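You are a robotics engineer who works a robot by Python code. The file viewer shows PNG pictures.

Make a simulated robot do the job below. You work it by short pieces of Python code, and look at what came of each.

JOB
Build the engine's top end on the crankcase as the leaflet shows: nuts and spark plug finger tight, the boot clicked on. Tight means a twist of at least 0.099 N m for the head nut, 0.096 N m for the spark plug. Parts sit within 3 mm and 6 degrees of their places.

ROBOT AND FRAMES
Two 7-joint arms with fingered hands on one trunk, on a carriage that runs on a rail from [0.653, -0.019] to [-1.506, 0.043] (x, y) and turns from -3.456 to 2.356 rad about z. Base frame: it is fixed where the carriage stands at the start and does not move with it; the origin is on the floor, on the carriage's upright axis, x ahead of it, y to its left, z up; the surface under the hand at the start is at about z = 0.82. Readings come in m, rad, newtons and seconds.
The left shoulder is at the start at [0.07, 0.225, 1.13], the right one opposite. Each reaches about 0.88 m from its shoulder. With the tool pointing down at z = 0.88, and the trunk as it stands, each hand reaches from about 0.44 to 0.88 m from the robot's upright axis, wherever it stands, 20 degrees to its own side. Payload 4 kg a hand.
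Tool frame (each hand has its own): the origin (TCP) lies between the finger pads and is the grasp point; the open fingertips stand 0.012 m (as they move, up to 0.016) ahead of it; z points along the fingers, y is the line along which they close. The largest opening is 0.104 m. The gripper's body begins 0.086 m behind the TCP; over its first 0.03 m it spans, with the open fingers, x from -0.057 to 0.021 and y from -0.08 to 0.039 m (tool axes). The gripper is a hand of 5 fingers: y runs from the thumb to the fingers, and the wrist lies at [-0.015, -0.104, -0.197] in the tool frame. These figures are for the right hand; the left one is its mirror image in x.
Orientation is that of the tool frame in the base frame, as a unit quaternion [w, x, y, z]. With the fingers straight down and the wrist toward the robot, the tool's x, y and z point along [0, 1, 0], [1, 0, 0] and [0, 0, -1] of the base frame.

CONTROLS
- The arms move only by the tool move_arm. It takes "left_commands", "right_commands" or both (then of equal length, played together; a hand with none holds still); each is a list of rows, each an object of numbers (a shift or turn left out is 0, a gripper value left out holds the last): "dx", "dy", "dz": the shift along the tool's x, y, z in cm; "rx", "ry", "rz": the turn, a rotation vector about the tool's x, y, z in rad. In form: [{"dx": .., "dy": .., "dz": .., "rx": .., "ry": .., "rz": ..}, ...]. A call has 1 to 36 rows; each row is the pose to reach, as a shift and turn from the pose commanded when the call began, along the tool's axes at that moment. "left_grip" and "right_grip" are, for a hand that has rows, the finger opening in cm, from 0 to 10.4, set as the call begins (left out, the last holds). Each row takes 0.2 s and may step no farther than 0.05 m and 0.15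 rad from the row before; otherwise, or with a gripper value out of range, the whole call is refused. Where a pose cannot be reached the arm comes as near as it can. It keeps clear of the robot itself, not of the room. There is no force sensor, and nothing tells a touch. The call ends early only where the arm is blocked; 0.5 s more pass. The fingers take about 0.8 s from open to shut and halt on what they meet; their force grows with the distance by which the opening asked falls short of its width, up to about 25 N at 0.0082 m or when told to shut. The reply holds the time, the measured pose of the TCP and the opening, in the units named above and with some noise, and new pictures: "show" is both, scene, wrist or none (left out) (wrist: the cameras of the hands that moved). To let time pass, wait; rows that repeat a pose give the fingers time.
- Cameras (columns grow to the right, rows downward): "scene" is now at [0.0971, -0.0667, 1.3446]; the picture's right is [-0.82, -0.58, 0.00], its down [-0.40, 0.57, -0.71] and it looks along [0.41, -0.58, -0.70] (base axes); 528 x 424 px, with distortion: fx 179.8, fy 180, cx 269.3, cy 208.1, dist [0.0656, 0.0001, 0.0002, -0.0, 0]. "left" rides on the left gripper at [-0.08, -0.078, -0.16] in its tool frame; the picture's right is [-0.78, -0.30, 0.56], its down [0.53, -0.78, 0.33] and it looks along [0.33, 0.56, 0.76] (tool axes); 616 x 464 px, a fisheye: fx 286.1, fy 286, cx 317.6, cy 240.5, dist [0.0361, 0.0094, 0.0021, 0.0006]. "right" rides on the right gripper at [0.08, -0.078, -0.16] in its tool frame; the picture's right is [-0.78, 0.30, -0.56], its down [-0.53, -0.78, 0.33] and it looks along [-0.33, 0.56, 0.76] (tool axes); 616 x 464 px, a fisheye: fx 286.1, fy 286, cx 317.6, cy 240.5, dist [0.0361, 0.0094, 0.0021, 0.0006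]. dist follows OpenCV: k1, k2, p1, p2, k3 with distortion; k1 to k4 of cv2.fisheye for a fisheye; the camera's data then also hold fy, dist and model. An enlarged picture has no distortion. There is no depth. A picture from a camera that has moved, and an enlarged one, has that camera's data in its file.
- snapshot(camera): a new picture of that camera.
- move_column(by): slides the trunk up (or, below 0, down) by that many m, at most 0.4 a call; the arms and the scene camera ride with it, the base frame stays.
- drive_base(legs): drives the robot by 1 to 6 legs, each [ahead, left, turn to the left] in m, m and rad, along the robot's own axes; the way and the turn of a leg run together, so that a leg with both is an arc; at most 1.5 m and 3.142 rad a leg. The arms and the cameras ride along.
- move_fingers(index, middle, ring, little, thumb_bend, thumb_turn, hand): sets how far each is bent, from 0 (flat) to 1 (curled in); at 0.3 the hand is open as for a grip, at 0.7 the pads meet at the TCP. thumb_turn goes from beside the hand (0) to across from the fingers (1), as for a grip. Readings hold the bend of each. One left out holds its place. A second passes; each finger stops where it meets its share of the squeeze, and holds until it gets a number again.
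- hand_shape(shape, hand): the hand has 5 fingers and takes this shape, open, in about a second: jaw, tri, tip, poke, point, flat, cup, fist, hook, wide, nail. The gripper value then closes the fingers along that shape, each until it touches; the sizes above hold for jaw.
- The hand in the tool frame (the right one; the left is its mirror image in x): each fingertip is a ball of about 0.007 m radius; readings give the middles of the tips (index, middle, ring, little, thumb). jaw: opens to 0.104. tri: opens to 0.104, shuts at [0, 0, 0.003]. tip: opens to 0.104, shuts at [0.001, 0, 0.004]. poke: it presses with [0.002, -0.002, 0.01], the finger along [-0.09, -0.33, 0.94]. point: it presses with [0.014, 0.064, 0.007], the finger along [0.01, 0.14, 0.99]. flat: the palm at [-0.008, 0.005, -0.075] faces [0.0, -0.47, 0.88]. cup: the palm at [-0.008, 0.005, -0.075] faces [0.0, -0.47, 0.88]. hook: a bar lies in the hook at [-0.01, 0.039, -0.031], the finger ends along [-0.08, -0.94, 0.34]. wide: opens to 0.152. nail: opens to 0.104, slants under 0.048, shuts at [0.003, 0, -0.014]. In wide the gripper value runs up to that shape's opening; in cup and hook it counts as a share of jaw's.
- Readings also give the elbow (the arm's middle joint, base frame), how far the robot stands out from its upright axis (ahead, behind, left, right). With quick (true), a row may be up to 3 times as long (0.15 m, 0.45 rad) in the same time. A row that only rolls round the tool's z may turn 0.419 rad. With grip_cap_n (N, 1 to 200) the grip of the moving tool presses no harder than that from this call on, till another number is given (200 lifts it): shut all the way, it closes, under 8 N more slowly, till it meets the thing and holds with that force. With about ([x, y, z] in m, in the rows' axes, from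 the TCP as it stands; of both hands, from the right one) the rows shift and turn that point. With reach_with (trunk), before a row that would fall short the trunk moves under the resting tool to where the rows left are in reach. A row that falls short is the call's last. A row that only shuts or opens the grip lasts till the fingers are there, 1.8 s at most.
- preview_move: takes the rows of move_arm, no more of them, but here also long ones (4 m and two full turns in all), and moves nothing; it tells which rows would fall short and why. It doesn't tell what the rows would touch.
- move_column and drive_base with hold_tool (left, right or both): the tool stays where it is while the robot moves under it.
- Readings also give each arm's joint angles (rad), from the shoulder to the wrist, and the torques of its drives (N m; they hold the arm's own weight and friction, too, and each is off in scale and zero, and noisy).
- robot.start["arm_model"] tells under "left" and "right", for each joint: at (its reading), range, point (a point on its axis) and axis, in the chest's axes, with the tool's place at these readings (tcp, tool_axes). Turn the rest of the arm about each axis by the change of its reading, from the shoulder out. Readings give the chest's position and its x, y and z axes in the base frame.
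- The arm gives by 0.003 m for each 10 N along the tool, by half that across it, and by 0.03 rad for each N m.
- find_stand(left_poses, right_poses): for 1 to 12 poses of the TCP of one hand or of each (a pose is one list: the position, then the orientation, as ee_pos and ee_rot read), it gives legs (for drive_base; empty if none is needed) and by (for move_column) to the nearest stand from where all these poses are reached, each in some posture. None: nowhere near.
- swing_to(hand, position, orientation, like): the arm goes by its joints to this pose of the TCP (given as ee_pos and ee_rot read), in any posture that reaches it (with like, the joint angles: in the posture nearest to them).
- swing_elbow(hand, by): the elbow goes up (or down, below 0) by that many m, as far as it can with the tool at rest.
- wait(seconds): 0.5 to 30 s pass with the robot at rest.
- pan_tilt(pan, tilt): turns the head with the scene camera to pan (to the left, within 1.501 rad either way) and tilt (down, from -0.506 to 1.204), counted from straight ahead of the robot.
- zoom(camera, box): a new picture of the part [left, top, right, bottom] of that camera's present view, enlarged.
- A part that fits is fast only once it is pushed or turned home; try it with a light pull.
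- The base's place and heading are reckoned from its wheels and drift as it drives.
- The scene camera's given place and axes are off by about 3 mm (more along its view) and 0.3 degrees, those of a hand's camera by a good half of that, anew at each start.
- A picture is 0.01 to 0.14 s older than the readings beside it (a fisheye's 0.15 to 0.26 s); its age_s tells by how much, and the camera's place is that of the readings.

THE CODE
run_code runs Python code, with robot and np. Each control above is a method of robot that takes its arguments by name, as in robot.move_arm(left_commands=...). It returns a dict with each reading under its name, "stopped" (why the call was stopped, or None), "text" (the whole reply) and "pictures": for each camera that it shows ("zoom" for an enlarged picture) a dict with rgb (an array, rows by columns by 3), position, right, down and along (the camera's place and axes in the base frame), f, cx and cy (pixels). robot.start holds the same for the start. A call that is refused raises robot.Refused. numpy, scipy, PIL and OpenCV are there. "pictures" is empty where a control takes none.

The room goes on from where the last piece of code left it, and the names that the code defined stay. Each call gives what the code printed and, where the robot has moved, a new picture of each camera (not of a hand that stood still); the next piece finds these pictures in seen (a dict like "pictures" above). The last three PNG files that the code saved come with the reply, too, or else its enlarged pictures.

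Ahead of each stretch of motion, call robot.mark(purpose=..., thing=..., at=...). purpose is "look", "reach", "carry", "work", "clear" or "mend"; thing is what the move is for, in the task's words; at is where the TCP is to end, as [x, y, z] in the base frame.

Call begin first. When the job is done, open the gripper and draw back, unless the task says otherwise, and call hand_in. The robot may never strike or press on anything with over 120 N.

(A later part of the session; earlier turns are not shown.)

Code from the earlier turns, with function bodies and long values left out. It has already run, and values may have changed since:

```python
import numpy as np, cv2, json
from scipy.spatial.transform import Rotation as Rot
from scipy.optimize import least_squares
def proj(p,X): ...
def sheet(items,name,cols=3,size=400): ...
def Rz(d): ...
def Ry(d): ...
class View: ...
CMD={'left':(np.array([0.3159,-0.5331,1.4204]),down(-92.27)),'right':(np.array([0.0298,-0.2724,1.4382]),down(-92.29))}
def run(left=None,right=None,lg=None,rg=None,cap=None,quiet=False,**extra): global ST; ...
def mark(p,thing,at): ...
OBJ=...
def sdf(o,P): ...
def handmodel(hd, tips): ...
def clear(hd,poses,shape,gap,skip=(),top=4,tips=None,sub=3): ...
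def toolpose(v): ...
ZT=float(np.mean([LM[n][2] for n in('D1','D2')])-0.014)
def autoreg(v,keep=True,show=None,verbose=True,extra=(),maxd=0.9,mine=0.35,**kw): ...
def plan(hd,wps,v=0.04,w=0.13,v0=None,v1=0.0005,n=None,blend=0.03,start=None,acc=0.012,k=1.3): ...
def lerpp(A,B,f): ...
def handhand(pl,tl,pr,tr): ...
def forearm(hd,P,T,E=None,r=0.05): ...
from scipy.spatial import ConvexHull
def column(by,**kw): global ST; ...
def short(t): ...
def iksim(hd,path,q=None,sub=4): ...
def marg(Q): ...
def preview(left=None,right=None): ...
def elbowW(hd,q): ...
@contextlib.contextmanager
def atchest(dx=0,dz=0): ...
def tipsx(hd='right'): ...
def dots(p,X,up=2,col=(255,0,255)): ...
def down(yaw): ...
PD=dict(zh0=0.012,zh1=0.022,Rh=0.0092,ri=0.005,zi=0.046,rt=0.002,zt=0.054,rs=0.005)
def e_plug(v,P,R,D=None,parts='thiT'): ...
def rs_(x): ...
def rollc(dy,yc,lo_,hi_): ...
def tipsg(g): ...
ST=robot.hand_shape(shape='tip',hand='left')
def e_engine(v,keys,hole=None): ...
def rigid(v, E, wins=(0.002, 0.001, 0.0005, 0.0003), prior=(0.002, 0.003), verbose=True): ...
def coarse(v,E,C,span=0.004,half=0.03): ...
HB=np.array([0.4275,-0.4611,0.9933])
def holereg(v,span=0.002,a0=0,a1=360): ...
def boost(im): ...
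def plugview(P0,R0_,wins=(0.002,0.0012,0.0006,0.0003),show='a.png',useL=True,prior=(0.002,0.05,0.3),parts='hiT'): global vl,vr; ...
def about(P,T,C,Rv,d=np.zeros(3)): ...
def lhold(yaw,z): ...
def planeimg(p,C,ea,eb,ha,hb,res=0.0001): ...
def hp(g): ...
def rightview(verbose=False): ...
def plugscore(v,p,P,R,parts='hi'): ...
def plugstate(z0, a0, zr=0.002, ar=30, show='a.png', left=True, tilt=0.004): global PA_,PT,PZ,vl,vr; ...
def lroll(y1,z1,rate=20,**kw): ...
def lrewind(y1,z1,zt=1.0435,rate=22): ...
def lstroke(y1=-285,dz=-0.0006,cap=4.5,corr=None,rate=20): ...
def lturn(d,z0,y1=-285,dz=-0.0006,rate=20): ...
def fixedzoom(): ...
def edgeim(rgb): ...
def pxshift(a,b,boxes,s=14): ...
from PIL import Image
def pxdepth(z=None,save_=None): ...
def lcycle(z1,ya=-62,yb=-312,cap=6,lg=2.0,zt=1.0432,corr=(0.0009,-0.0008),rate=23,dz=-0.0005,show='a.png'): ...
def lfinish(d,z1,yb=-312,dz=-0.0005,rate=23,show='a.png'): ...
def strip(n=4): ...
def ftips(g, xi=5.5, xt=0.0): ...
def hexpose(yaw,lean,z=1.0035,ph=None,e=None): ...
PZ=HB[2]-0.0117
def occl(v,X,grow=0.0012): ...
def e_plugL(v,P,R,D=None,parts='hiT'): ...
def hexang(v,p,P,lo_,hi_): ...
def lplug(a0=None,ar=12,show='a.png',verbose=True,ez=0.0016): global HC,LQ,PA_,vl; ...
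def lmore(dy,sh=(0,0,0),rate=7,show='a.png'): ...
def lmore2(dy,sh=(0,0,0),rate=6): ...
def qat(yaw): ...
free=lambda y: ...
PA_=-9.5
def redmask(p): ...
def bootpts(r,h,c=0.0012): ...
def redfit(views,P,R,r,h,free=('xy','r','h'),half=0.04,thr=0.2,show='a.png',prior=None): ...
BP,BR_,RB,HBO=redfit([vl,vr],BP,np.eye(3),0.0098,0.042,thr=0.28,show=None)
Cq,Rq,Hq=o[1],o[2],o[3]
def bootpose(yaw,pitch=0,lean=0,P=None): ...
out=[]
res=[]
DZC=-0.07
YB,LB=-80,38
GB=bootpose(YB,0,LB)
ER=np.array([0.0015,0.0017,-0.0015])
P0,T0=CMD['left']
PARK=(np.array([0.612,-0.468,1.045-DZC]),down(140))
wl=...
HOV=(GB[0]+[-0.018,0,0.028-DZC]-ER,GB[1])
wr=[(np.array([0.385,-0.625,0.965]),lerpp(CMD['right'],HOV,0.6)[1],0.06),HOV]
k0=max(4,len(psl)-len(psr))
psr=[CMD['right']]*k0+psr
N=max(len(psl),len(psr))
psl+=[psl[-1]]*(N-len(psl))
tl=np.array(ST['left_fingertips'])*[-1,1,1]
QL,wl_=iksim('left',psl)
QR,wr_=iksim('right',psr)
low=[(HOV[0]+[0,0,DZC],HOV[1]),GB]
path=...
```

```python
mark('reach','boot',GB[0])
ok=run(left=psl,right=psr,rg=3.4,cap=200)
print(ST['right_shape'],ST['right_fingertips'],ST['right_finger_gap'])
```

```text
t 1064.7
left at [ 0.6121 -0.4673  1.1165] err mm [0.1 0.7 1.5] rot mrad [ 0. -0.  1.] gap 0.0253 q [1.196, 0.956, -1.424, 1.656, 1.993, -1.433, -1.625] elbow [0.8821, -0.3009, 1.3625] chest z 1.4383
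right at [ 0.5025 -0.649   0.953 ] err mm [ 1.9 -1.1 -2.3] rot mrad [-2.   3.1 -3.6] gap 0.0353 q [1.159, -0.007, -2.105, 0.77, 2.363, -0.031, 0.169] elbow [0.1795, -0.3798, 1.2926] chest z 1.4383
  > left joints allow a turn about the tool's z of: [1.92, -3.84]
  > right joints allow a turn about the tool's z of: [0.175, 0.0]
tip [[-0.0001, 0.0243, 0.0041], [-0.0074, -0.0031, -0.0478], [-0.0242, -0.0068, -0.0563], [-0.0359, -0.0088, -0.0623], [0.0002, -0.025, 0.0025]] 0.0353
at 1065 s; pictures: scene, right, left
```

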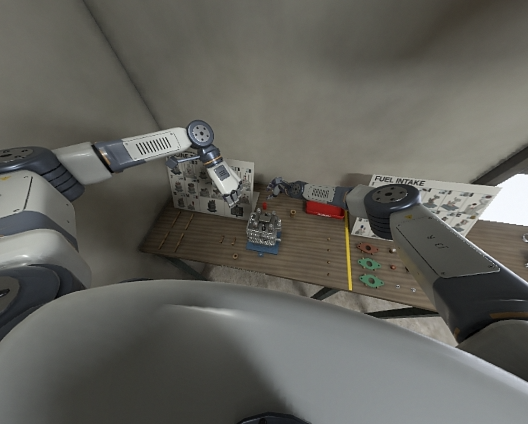

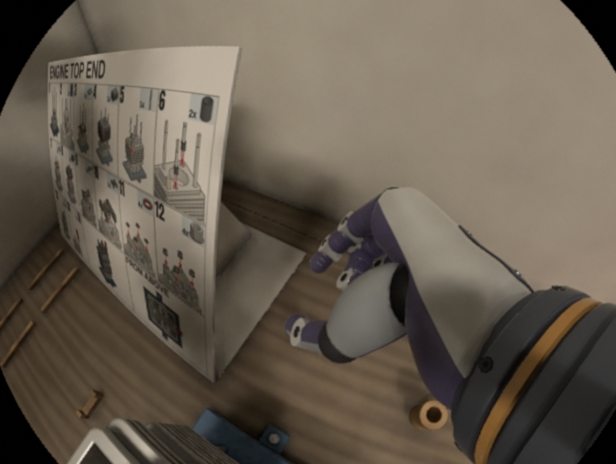

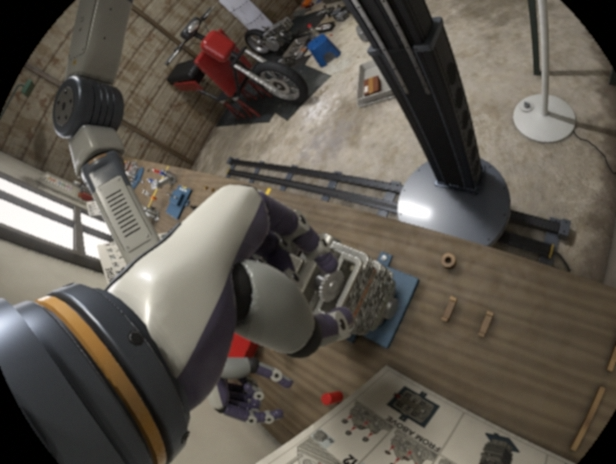

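```python
vr=View('right'); vs=View('scene'); vl=View('left'); ims=[]
def leafimg(v,a0,a1,b0,b1,res=0.00025):
    C_=Cq+Rq[:,0]*(a0+a1)/2+Rq[:,2]*(b0+b1)/2; p=v.look(C_,0.62*max(abs(a1-a0),abs(b1-b0)))
    A,B=np.meshgrid(np.arange(a0,a1,-res),np.arange(b0,b1,-res)); X=Cq+A[...,None]*Rq[:,0]+B[...,None]*Rq[:,2]+0.003*Rq[:,1]
    uv=proj(p,X.reshape(-1,3)).astype(np.float32).reshape(*A.shape,2); return boost(cv2.remap(p['rgb'],uv[...,0],uv[...,1],cv2.INTER_CUBIC))
Image.fromarray(np.hstack([leafimg(vs,0.215,0.06,-0.05,-0.155,0.00016),leafimg(vl,0.07,-0.07,-0.05,-0.155,0.00016)])).save('a.png')
def los(hd,pose,X,tips):
    C,Rr,nm=handmodel(hd,tips); C=pose[0]+C@pose[1].T; o=pose[0]+pose[1]@np.array([-0.08 if hd=='left' else 0.08,-0.078,-0.16]); k_=[i for i,n_ in enumerate(nm) if n_!='camera']; d=X-o; L=np.linalg.norm(d); d/=L; u=C[k_]-o; t=np.clip(u@d,0,L)
    ang=np.degrees(np.arccos(d@(pose[1]@np.array([0.33 if hd=='left' else -0.33,0.56,0.76])))); return round(float(np.degrees(((np.linalg.norm(u-t[:,None]*d,axis=1)-Rr[k_])/np.maximum(t,0.02)).min())),1),round(ang),o.round(3)
for yaw in (140,125,110,155,170):
    for dy in (0,-0.03,0.05):
        print(yaw,dy,[los('left',(PARK[0]+[0,dy,DZC],down(yaw)),np.r_[HB[:2],z],tl)[0] for z in (1.02,1.05,1.09)],los('left',(PARK[0]+[0,dy,DZC],down(yaw)),np.r_[HB[:2],1.05],tl)[1:])
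```

```text
140 0 [-4.9, -3.0, 2.9] (23, array([ 0.723, -0.457,  1.205]))
140 -0.03 [-5.3, -1.2, 4.7] (22, array([ 0.723, -0.487,  1.205]))
140 0.05 [-7.6, -5.2, -0.1] (27, array([ 0.723, -0.407,  1.205]))
125 0 [-7.4, -5.6, -0.3] (27, array([ 0.722, -0.486,  1.205]))
125 -0.03 [-7.0, -3.8, 1.9] (25, array([ 0.722, -0.516,  1.205]))
125 0.05 [-7.0, -8.9, -4.2] (31, array([ 0.722, -0.436,  1.205]))
110 0 [-6.5, -8.6, -4.3] (31, array([ 0.714, -0.514,  1.205]))
110 -0.03 [-7.5, -7.3, -1.5] (28, array([ 0.714, -0.544,  1.205]))
110 0.05 [-6.3, -10.5, -8.8] (36, array([ 0.714, -0.464,  1.205]))
155 0 [-2.5, -0.6, 5.3] (21, array([ 0.717, -0.428,  1.205]))
155 -0.03 [2.3, 3.5, 7.8] (22, array([ 0.717, -0.458,  1.205]))
155 0.05 [-5.0, -2.7, 3.2] (24, array([ 0.717, -0.378,  1.205]))
170 0 [5.3, 6.2, 9.7] (22, array([ 0.703, -0.403,  1.205]))
170 -0.03 [10.5, 11.4, 14.3] (23, array([ 0.703, -0.433,  1.205]))
170 0.05 [-2.5, -0.3, 5.6] (22, array([ 0.703, -0.353,  1.205]))
at 1065 s; pictures: a.png
```

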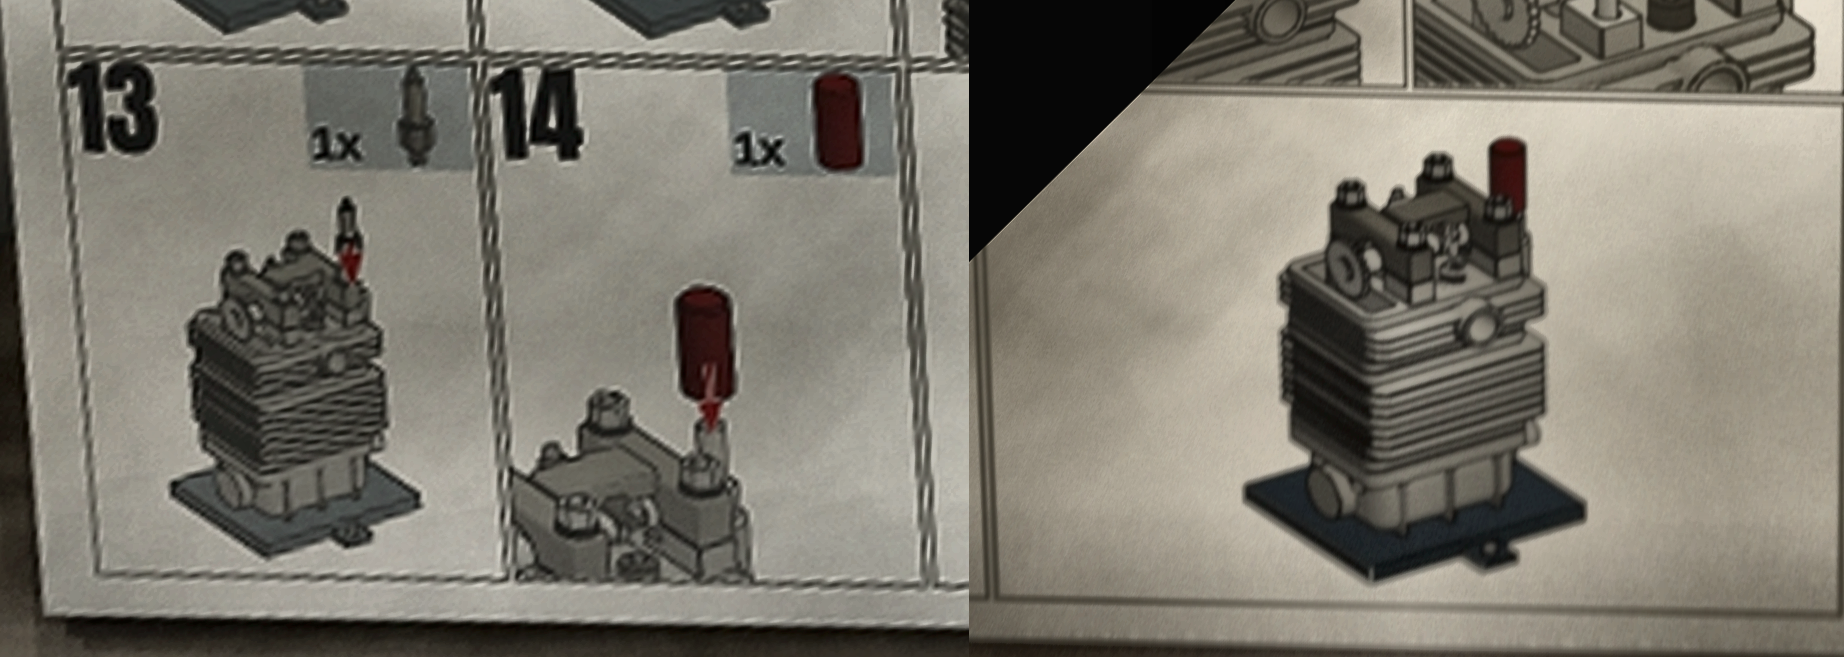

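```python
im=leafimg(vl,0.07-(1300-969)*0.00016,0.07-(1560-969)*0.00016,-0.05-115*0.00016,-0.05-290*0.00016,0.00003)
im=np.ascontiguousarray(im)
for x in range(0,im.shape[1],100): cv2.line(im,(x,0),(x,12),(255,0,255),1); cv2.putText(im,str(x),(x+2,24),0,0.4,(255,0,255))
for y in range(0,im.shape[0],100): cv2.line(im,(0,y),(12,y),(255,0,255),1); cv2.putText(im,str(y),(14,y+4),0,0.4,(255,0,255))
Image.fromarray(im).save('a.png')
```

```text
at 1065 s; pictures: a.png
```

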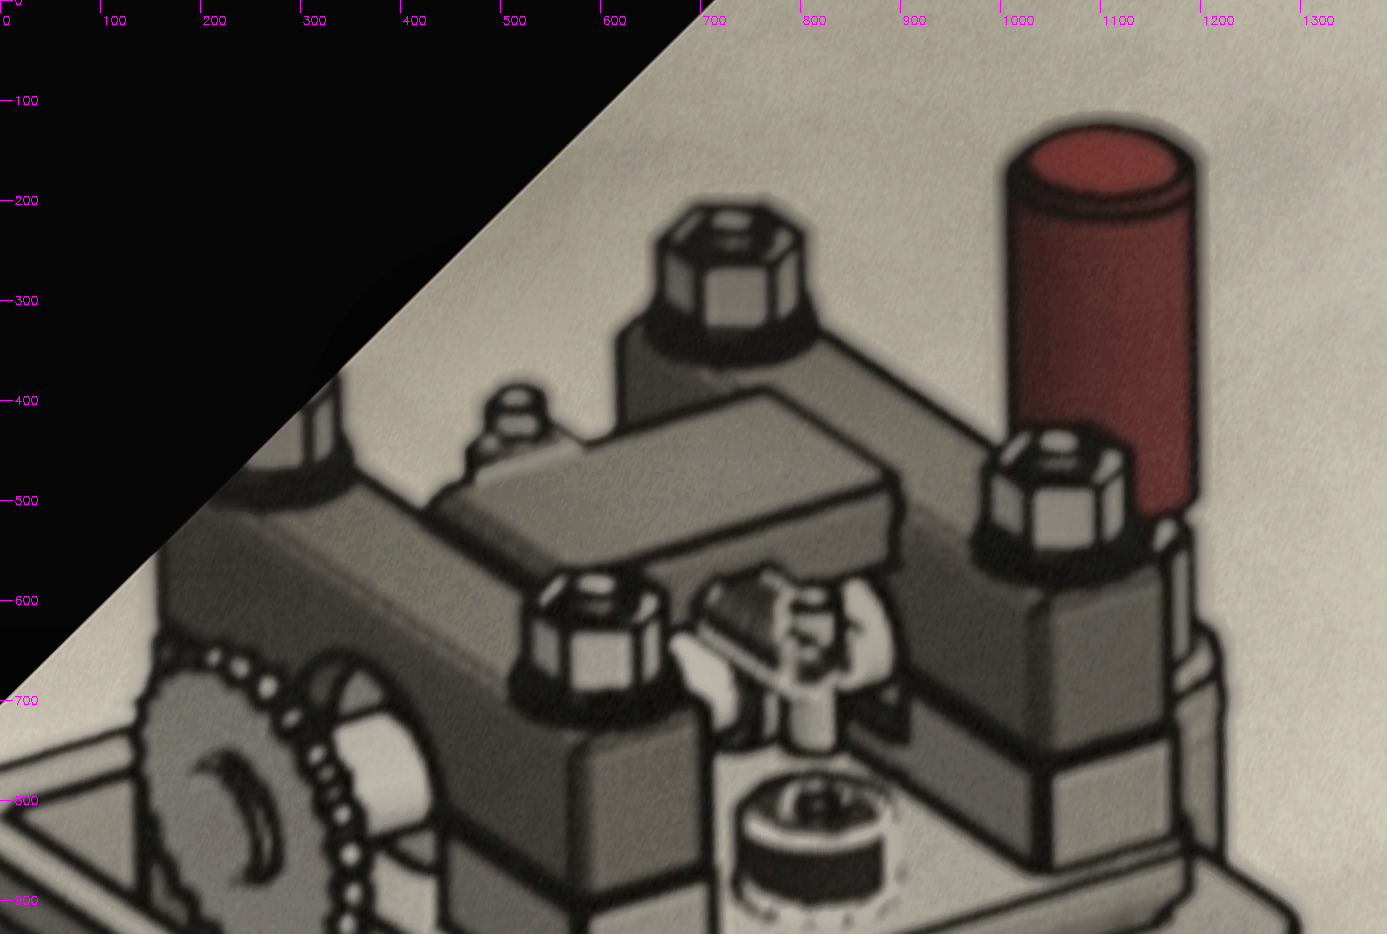

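```python
mark('reach','boot',GB[0])
column(DZC)
vr=View('right'); vl=View('left')
for v in (vr,vl):
    try: autoreg(v,keep=False,win=.004,mine=.3)
    except Exception as e: print(v.cam,'reg fail',e)
Pt,Tt=toolpose(vr); print('true-cmd',np.round((Pt-CMD['right'][0])*1000,1))
sheet([boost(dots(v.look(BP+[0,0,0.025],0.045),BP+bootpts(RB,HBO)[:96])) for v in (vl,vr)],'a.png',2,800)
```

```text
t 1066.2 None [0.4001, -0.012, 1.3689]
left at [ 0.6123 -0.4673  1.0478] err mm [0.3 0.7 2.8] rot mrad [ 0. -0.  1.] gap 0.0253 q [1.189, 0.955, -1.41, 1.655, 1.99, -1.442, -1.623] elbow [0.8837, -0.299, 1.2938] chest z 1.3689
right at [ 0.503  -0.6483  0.8835] err mm [ 2.4 -0.4 -1.8] rot mrad [-4.5  2.8 -2.4] gap 0.0353 q [1.154, -0.003, -2.089, 0.771, 2.201, -0.037, 0.316] elbow [0.1769, -0.3805, 1.2244] chest z 1.3689
right reg fail need at least one array to concatenate
left reg [-0.8  -1.32 -0.38 -0.4   0.14  0.2 ] {'scF': 0.08, 'hold': 0.03}
true-cmd [ 2.3  0.3 -1.8]
at 1066 s; pictures: scene, right, left, a.png
```

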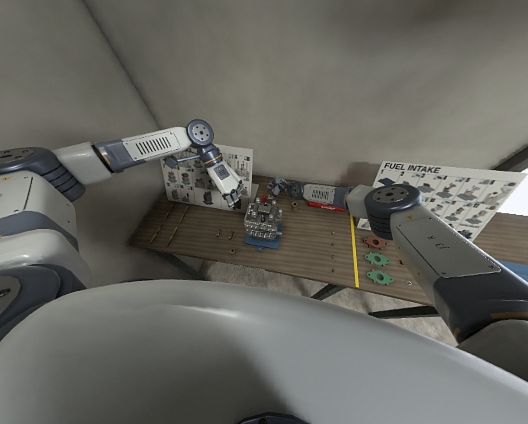

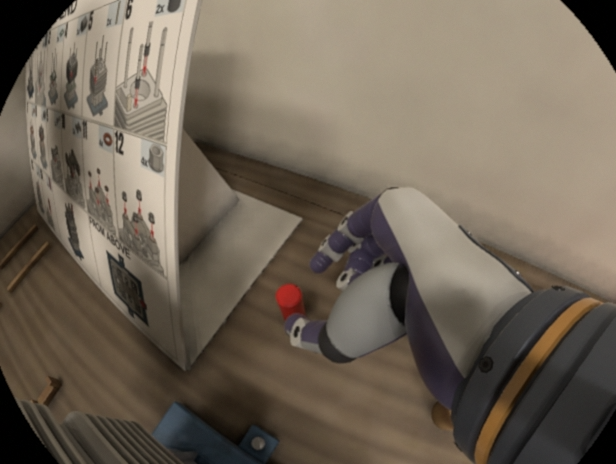

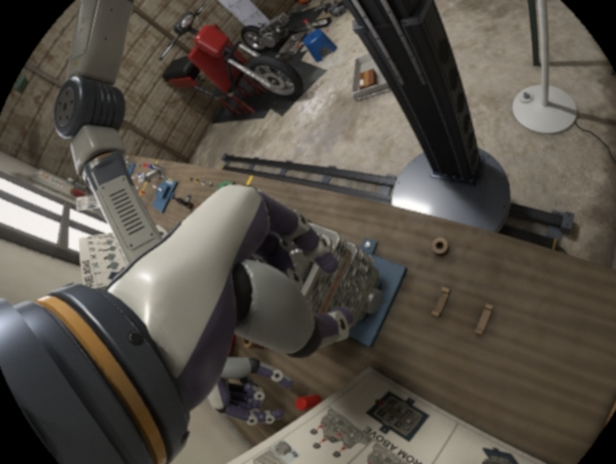

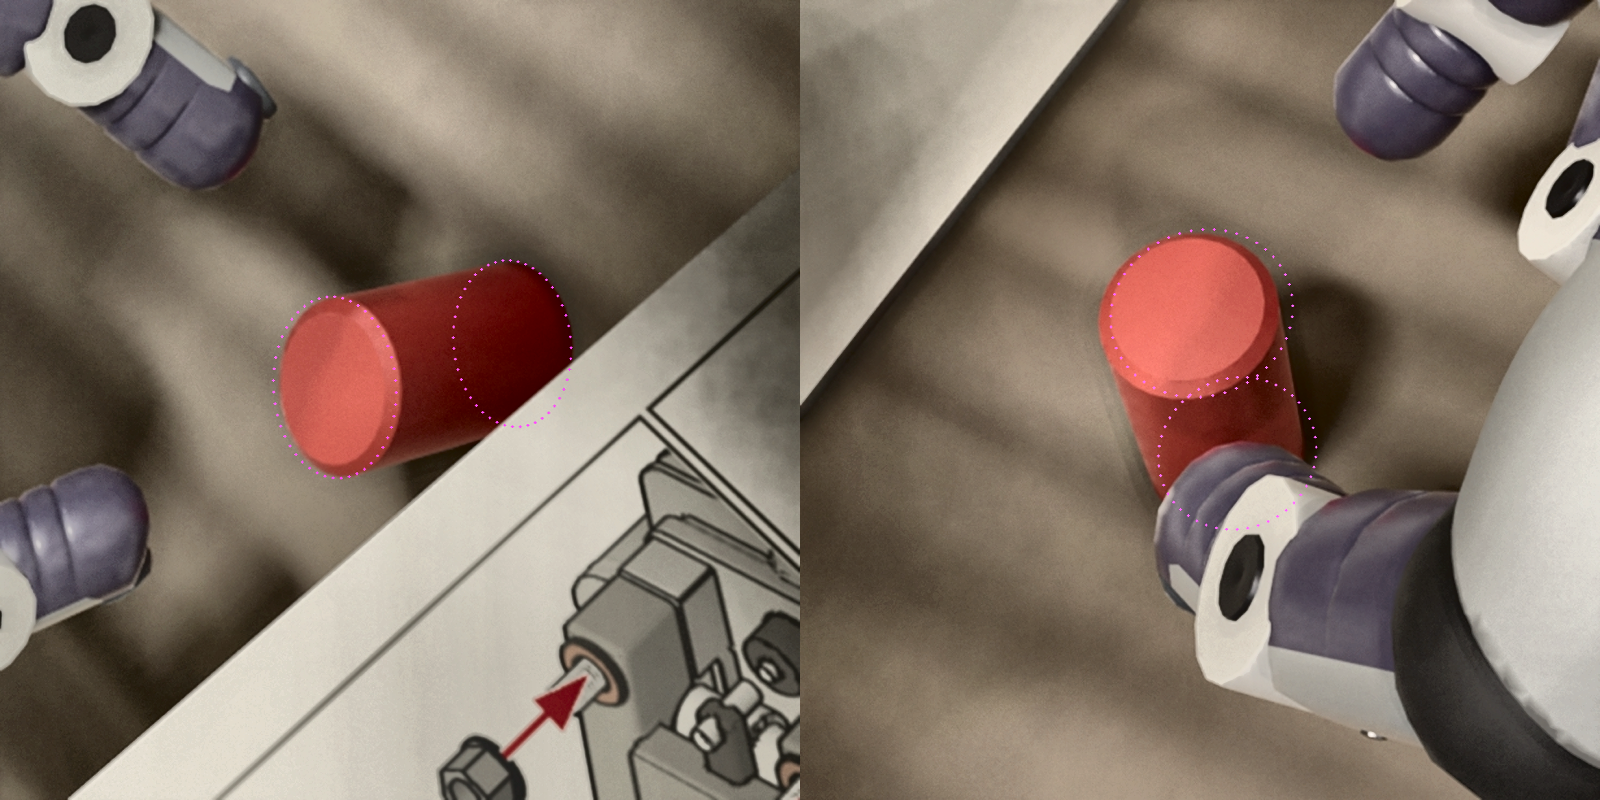

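```python
HBO=0.0423; RB=0.010
Bc,_,_,_=redfit([vr],BP,np.eye(3),RB,HBO,thr=0.28,prior=[0.01,0.01,1e-5,1e-4,1e-4,1e-5,1e-5],show='a.png')
Pt,Tt=toolpose(vr); e=Pt-CMD['right'][0]
ZG=ZT+0.0325
Tg=CMD['right'][1]; PG=np.r_[Bc[:2],ZG]-Tg@np.array([0,-0.0003,0.0033])-e
print(np.round((PG-CMD['right'][0])*1000,1),np.round((PG-GB[0])*1000,1))
psr=plan('right',[(PG,Tg)],v=0.010,v0=0.004,acc=0.004); print(len(psr),short(preview(right=psr)),clear('right',[(p[0]+e,p[1]) for p in psr],'tip',0.034,tips=tipsg(0.034),top=4))
```

```text
boot foot [ 0.5236 -0.6452  0.8191] axis [0. 0. 1.] r 10.00 h 42.3 med 0.06
[ 18.7   1.8 -29.4] [-0.8  0.1  0.1]
6 every row is in reach [(6.6, 'boot', 'f0'), (25.3, 'table', 'f0'), (34.1, 'head', 'wrist'), (43.7, 'headtop', 'wrist')]
at 1066 s; pictures: scene, a.png
```

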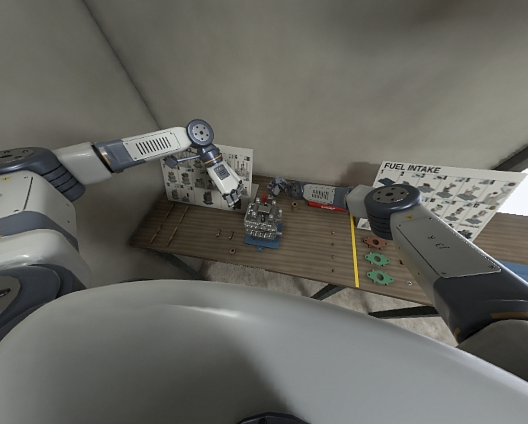

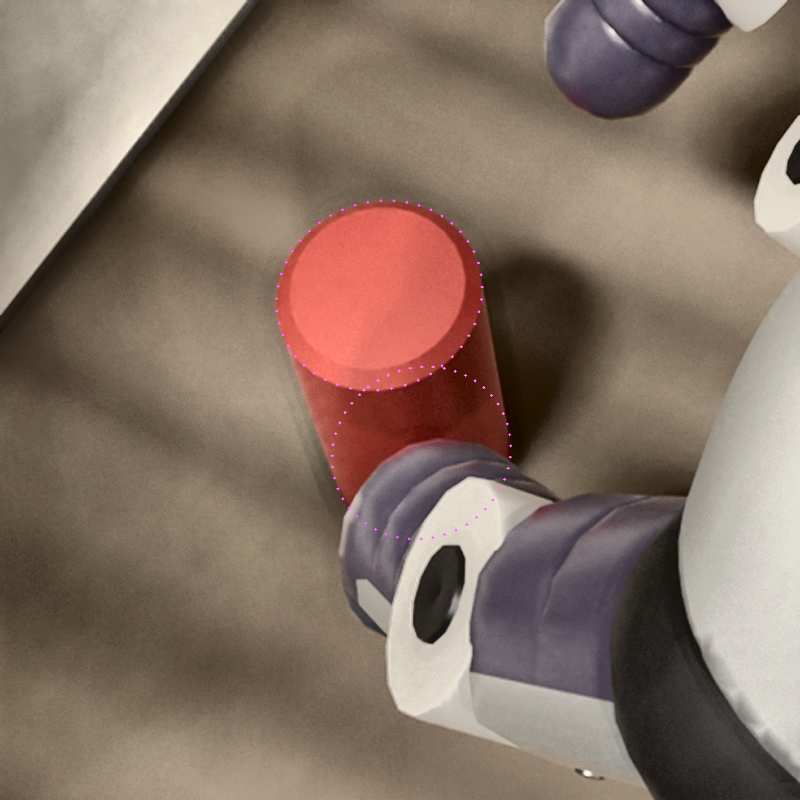

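```python
run(right=psr,rg=3.0)
vr=View('right'); vl=View('left')
Bc,_,_,_=redfit([vr],Bc,np.eye(3),RB,HBO,thr=0.28,prior=[0.01,0.01,1e-5,1e-4,1e-4,1e-5,1e-5],show=None)
Pt,Tt=toolpose(vr); W=Pt+np.array(ST['right_fingertips'])[[0,4]]@Tt.T-Bc; ya=Tt[:,1]*[1,1,0]; ya/=np.linalg.norm(ya); xa=np.cross(ya,[0,0,-1.])
print('tips from the boot axis (across, along pinch, z)',np.round(np.c_[W@xa,W@ya,W[:,2]]*1000,1).tolist(),'true-cmd',np.round((Pt-CMD['right'][0])*1000,1))
sheet([boost(dots(v.look(BP+[0,0,0.025],0.04),Bc+bootpts(RB,HBO)[:96])) for v in (vl,vr)],'a.png',2,800)
```

```text
t 1068.1
right at [ 0.5209 -0.6456  0.8538] err mm [ 1.5  0.5 -2.2] rot mrad [-2.6  2.4 -1.6] gap 0.03 q [0.974, -0.091, -1.775, 0.532, 2.128, -0.159, 0.051] elbow [0.2132, -0.352, 1.1771] chest z 1.369
  > right joints allow a turn about the tool's z of: [0.0, 0.0]
boot foot [ 0.5233 -0.6467  0.8191] axis [0. 0. 1.] r 10.09 h 42.3 med 0.09
tips from the boot axis (across, along pinch, z) [[-0.4, 20.4, 32.2], [-2.0, -23.6, 32.3]] true-cmd [ 0.7 -0.2 -1.9]
at 1068 s; pictures: scene, right, a.png
```

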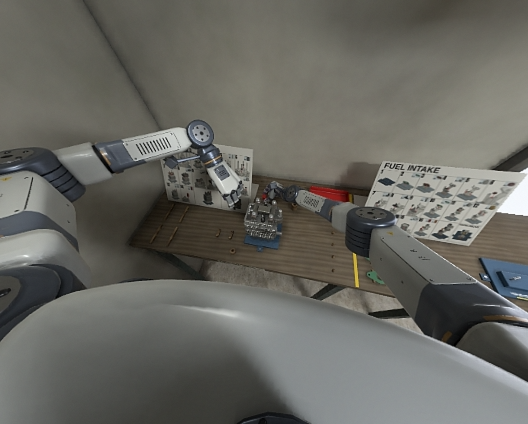

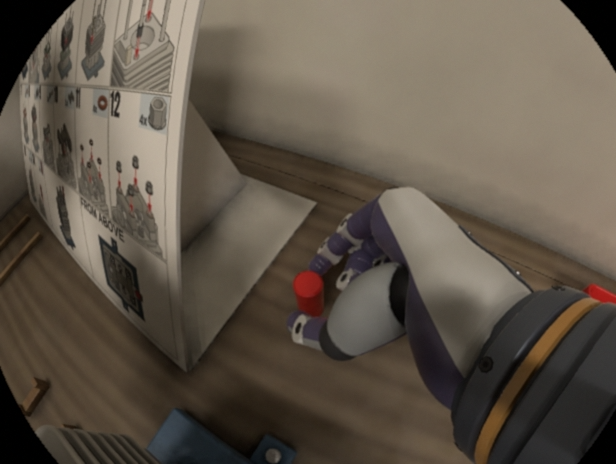

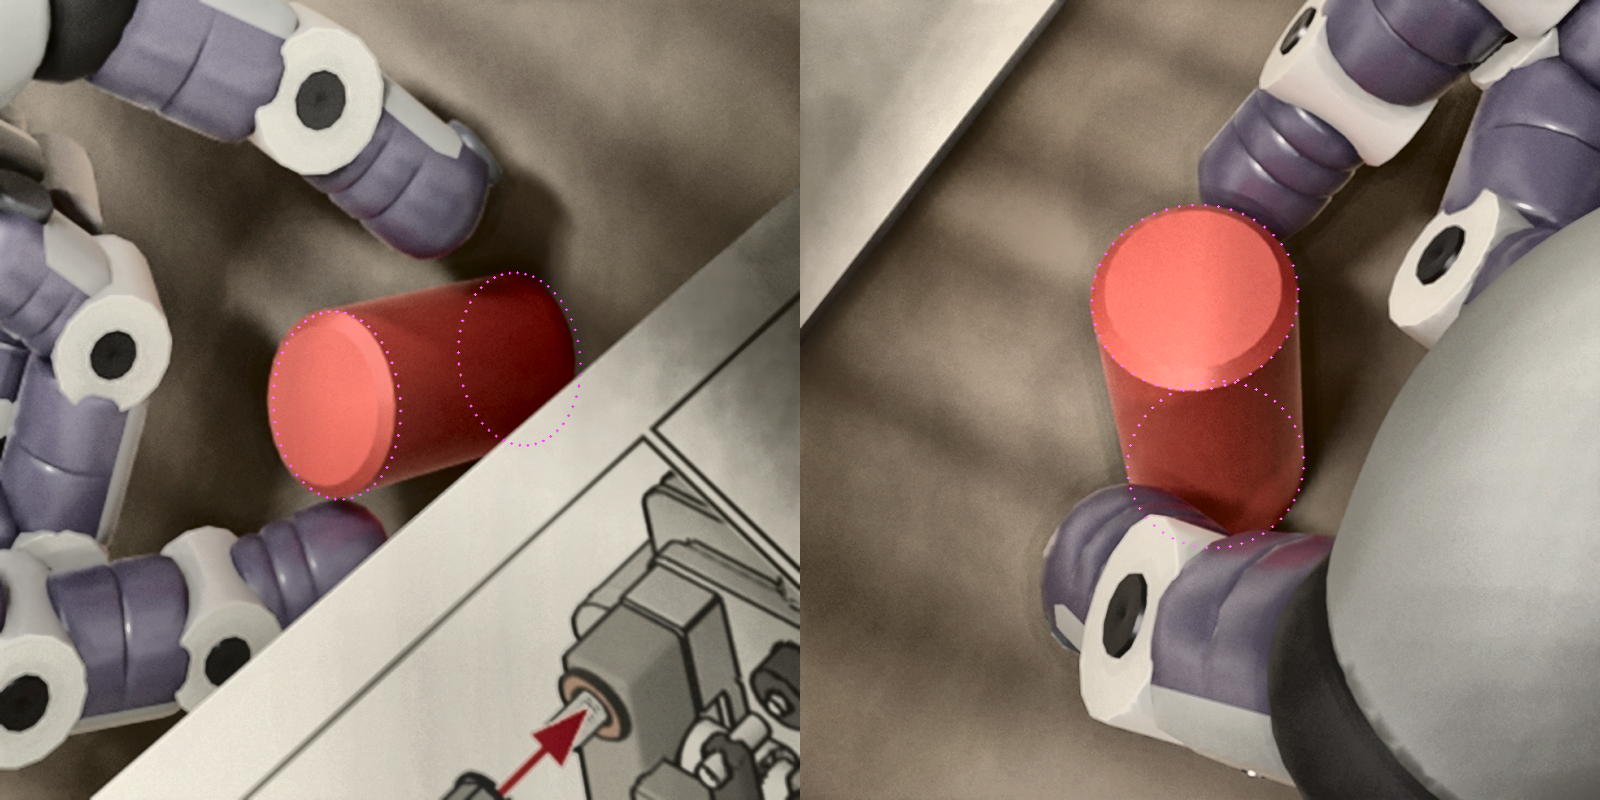

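```python
P,T=CMD['right']; d=xa*0.0014+ya*0.0014
run(right=[(P+d,T)]*5,rg=0,cap=5,quiet=True); print(ST['t'],ST['right_finger_gap'],tipsx())
def bootnow(P0,R0_=np.eye(3),views=None,show='a.png',pri=(0.004,0.004,0.002,0.1,0.1,1e-5,1e-5)):
    global vr,vl,BIN
    vr=View('right'); V=[vr]
    P_,R_,_,_=redfit(V,P0,R0_,RB,HBO,thr=0.28,prior=list(pri),show=None); Pt,Tt=toolpose(vr); BIN=(Tt.T@(P_-Pt),Tt.T@R_)
    W=(Pt+np.array(ST['right_fingertips'])[[0,4]]@Tt.T-P_)@R_; ya=(Tt[:,1]@R_)*[1,1,0]; ya/=np.linalg.norm(ya); xa=np.cross(ya,[0,0,-1.])
    print('   tips from the boot (across, along, z)',np.round(np.c_[W@xa,W@ya,W[:,2]]*1000,1).tolist(),'true-cmd',np.round((Pt-CMD['right'][0])*1000,1))
    if show: vl=View('left'); sheet([boost(dots(v.look(P_+R_[:,2]*0.022,0.04),P_+bootpts(RB,HBO)[:96]@R_.T)) for v in (vl,vr)],show,2,800)
    return P_,R_
B1,R1=bootnow(Bc,pri=(0.004,0.004,0.0003,0.05,0.05,1e-5,1e-5))
```

```text
1069.6 0.0167 [[-0.4, 14.4, 4.2], [0.1, -16.0, 2.5]]
boot foot [ 0.5281 -0.652   0.8236] axis [-0.134  0.224  0.965] r 10.00 h 42.3 med 0.27
   tips from the boot (across, along, z) [[-0.2, 13.4, 23.8], [-0.7, -15.6, 32.9]] true-cmd [ 1.   1.4 -2.5]
at 1070 s; pictures: scene, right, a.png
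```

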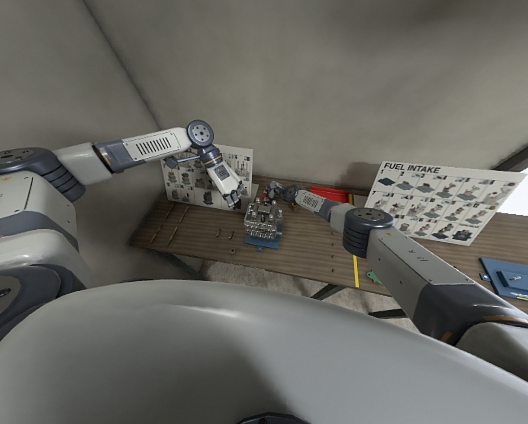

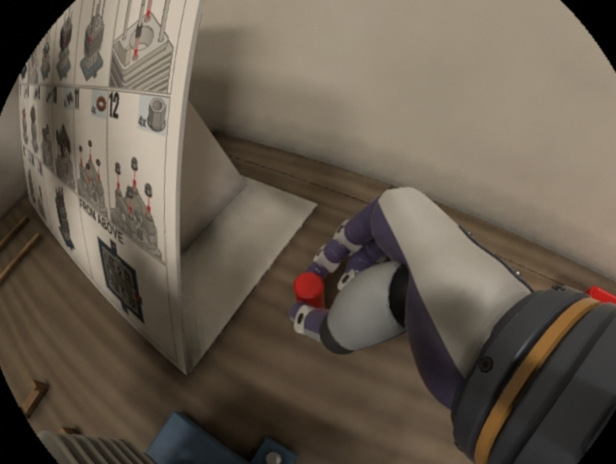

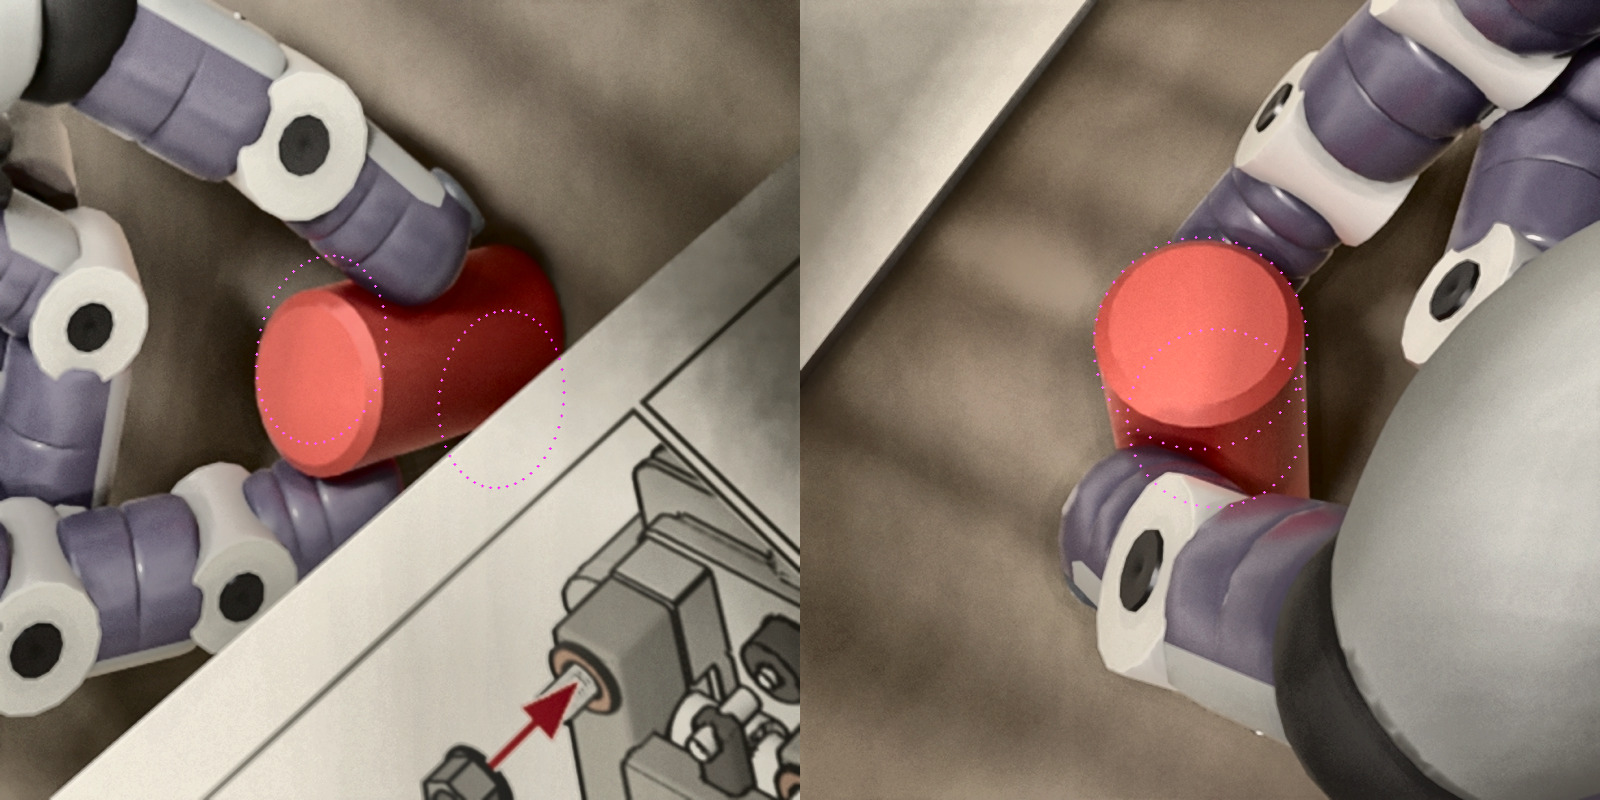

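```python
def occR(v,X,grow=0.002,back=0.004):
    Pt,Tt=toolpose(vr); C,Rr,nm=handmodel('right',np.array(ST['right_fingertips'])); k_=[i for i,n_ in enumerate(nm) if n_ not in('camera','wrist')]; C=Pt+C[k_]@Tt.T; Rr=Rr[k_]+grow+np.array([0.003 if nm[i]=='thumb' and Rr[i]>0.0095 else 0 for i in k_])
    d=X-v.o; L=np.linalg.norm(d,axis=1); d=d/L[:,None]; u=C-v.o; t=d@u.T; D=np.linalg.norm(u[None]-t[...,None]*d[:,None],axis=2); return ((D<Rr[None])&(t<L[:,None]+back)).any(1)
def rays(p,uv): return np.array(p['along'])+((uv[:,0]-p['cx'])/p['f'])[:,None]*np.array(p['right'])+((uv[:,1]-p['cy'])/p['f'])[:,None]*np.array(p['down'])
def bootfit(views,P,R,pri,half=0.036,thr=0.3,show='a.png',zmin=None,extra=None):
    pics=[v.look(P+R[:,2]*HBO/2,half) for v in views]; Cs=[]
    for v,p in zip(views,pics):
        m=(redmask(p)>thr).astype(np.uint8); n,lab,st,_=cv2.connectedComponentsWithStats(m); m=(lab==1+st[1:,4].argmax()).astype(np.uint8); c=max(cv2.findContours(m,cv2.RETR_EXTERNAL,cv2.CHAIN_APPROX_NONE)[0],key=len)[:,0].astype(float)[::3]
        hull=ConvexHull(c).equations; c=c[(c@hull[:,:2].T+hull[:,2]).max(1)>-2.5]
        d=rays(p,c); d/=np.linalg.norm(d,axis=1)[:,None]; A=R[:,2]; w=P-v.o; t=(d@w-(d@A)*(A@w))/(1-(d@A)**2); X=v.o+d*t[:,None]; hgt=(X-P)@A; X=v.o+d*(t+(np.clip(hgt,0,HBO)-hgt)/(d@A))[:,None]
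        k_=~occR(v,X)
        if zmin is not None and v.cam in zmin: k_&=hgt>zmin[v.cam]
        Cs.append(c[k_])
    def pose(x): Rn=Rot.from_rotvec([x[3],x[4],0]).as_matrix()@R; return P+x[:3]+(R-Rn)[:,2]*0.032,Rn
    def res(x,raw=False):
        Pn,Rn=pose(x); W=Pn+bootpts(RB,HBO,0.0015)@Rn.T; out=[]
        for p,c in zip(pics,Cs):
            eq=ConvexHull(proj(p,W)).equations; s=np.linalg.norm(Pn-np.array(p['position']))/p['f']; out.append(((c@eq[:,:2].T+eq[:,2]).max(1)+0.5)*s)
        e=np.concatenate(out); return e if raw else np.r_[e/0.00015,4*x/np.array(pri)]
    x=np.zeros(5)
    for fs in (10,2,1): x=least_squares(res,x,loss='cauchy',f_scale=fs,x_scale=[1e-3]*3+[1e-2]*2).x
    Pn,Rn=pose(x); print('boot foot',Pn.round(4),'top z %.4f'%(Pn+Rn[:,2]*HBO)[2],'axis',Rn[:2,2].round(3),'n',[len(c) for c in Cs],'med %.2f'%(np.median(abs(res(x,True)))*1e3))
    if show:
        ims=[]
        for p,c in zip(pics,Cs):
            q=dict(p); q['rgb']=p['rgb'].copy()
            for u,w in c.astype(int): q['rgb'][w,u]=(0,255,0)
            X=Pn+bootpts(RB,HBO,0.0015)[:96]@Rn.T; ims.append(boost(dots(q,X if extra is None else np.r_[X,extra])))
        sheet(ims,show,len(ims),800)
    return Pn,Rn
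vr=View('right'); B1,R1=bootfit([vr],Bc,np.eye(3),(0.003,0.003,0.0002,0.02,0.02)); Pt,Tt=toolpose(vr); BIN=(Tt.T@(B1-Pt),Tt.T@R1); print(np.round(BIN[0]*1000,1))
YP=-38; TP=down(YP)@Ry(LB); ZH=1.0436+0.009; EP=np.array([0.0015,0.0012,-0.0020])
PHV=np.r_[HB[:2],ZH]-TP@BIN[0]-EP; P,T=CMD['right']; Tm_=lambda f: down(YB+(YP-YB)*f)@Ry(LB)
wr=[(P+[0,0,0.035],T,0.02),(np.array([0.45,-0.622,0.99]),Tm_(0.35),0.06),(np.array([0.415,-0.54,1.10]),Tm_(0.85),0.05),(PHV,TP)]
psr=plan('right',wr,v=0.028,w=0.1,v0=0.004,acc=0.004); PK2=(np.array([0.607,-0.498,1.045]),down(170))
psl=plan('left',[PK2],v=0.01,w=0.06,n=12); psl=[CMD['left']]*4+psl
bp=np.array([[p[0]+EP+p[1]@(BIN[0]+BIN[1][:,2]*h) for h in (0.01,0.03)] for p in psr[2:]])
print(len(psr),short(preview(left=psl+[psl[-1]]*(len(psr)-len(psl)),right=psr)))
print('hand',clear('right',psr,'tip',0.017,tips=tipsg(0.017),top=3,skip=('boot',)),'boot',sorted((round(float(sdf(o,bp).min())*1000-14,1),k) for k,o in OBJ.items() if k!='boot')[:3])
Q,w_=iksim('right',psr); print(marg(Q),w_,Q[-1].round(2),min(forearm('right',*p,E=elbowW('right',q))[0] for p,q in zip(psr,Q)),clear('left',psl,'tip',0,tips=tl,top=2),min(handhand(PK2,tl,b,tipsg(0.02)) for b in psr))
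```

```text
boot foot [ 0.5241 -0.6452  0.8191] top z 0.8614 axis [ 0.004 -0.001] n [105] med 0.07
[-19.2  -0.3  28.5]
20 every row is in reach
hand [(32.8, 'table', 'f0'), (36.9, 'head', 'wrist'), (36.9, 'term', 'f0')] boot [(4.4, 'term'), (11.4, 'ins'), (19.5, 'nutBR')]
[1.51 0.33 0.42 0.55 0.68 1.42 2.61] 0.0 [ 1.46  0.58 -1.83  1.72  2.14 -0.55 -0.01] (37, 'head') [(42.6, 'sprocket', 'f0'), (52.2, 'headtop', 'f0')] (np.float64(86.4), 'f3', 'camera')
at 1070 s; pictures: scene, a.png
```

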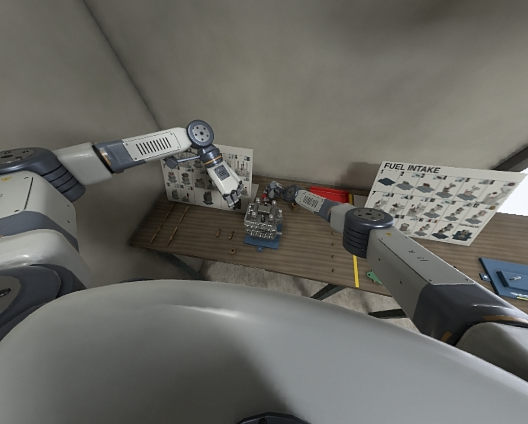

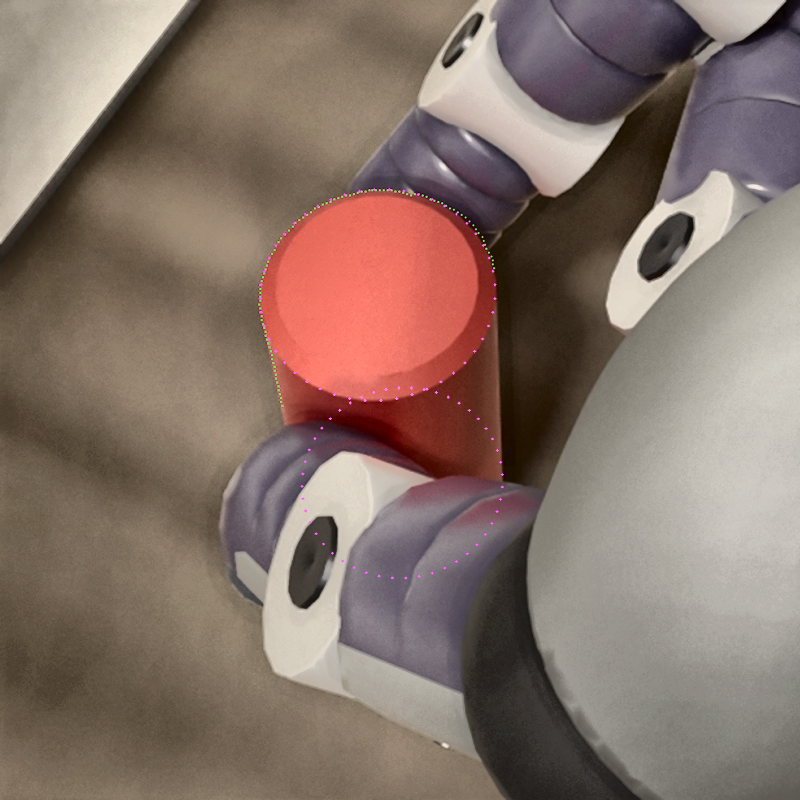

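```python
mark('carry','boot',PHV+EP)
run(left=psl,right=psr); print(tipsx())
OBJ.pop('boot',None)
vr=View('right'); vl=View('left'); Pt,Tt=toolpose(vr); Bn=Pt+Tt@BIN[0]
P=np.r_[HB[:2],PZ]; ims=[]
for v in (vl,vr):
    E,ok=e_plug(v,P,Rz(PA_),PD,'hiT'); ims.append(boost(dots(v.look(np.r_[HB[:2],1.055],0.05),np.r_[P+np.array([e[0] for e in E])[ok]@Rz(PA_).T,Bn+bootpts(RB,HBO)[:96]])))
sheet(ims,'a.png',2,850)
```

```text
t 1074.0
left at [ 0.607  -0.4961  1.0469] err mm [0.  1.9 1.9] rot mrad [ 2.6 -3.1  3.2] gap 0.0253 q [1.145, 1.03, -1.375, 1.702, 1.937, -1.145, -1.213] elbow [0.8956, -0.2783, 1.2934] chest z 1.3694
right at [ 0.4269 -0.4647  1.0866] err mm [ 2.1 -0.3 -2.3] rot mrad [-1.6 -2.2  2.7] gap 0.0167 q [1.377, 0.586, -1.726, 1.714, 2.03, -0.606, 0.037] elbow [-0.0096, -0.3559, 1.3095] chest z 1.3694
  > left joints allow a turn about the tool's z of: [2.269, -3.491]
  > right joints allow a turn about the tool's z of: [3.316, -2.618]
[[-0.4, 14.4, 4.2], [0.1, -16.0, 2.5]]
at 1074 s; pictures: scene, right, left, a.png
```

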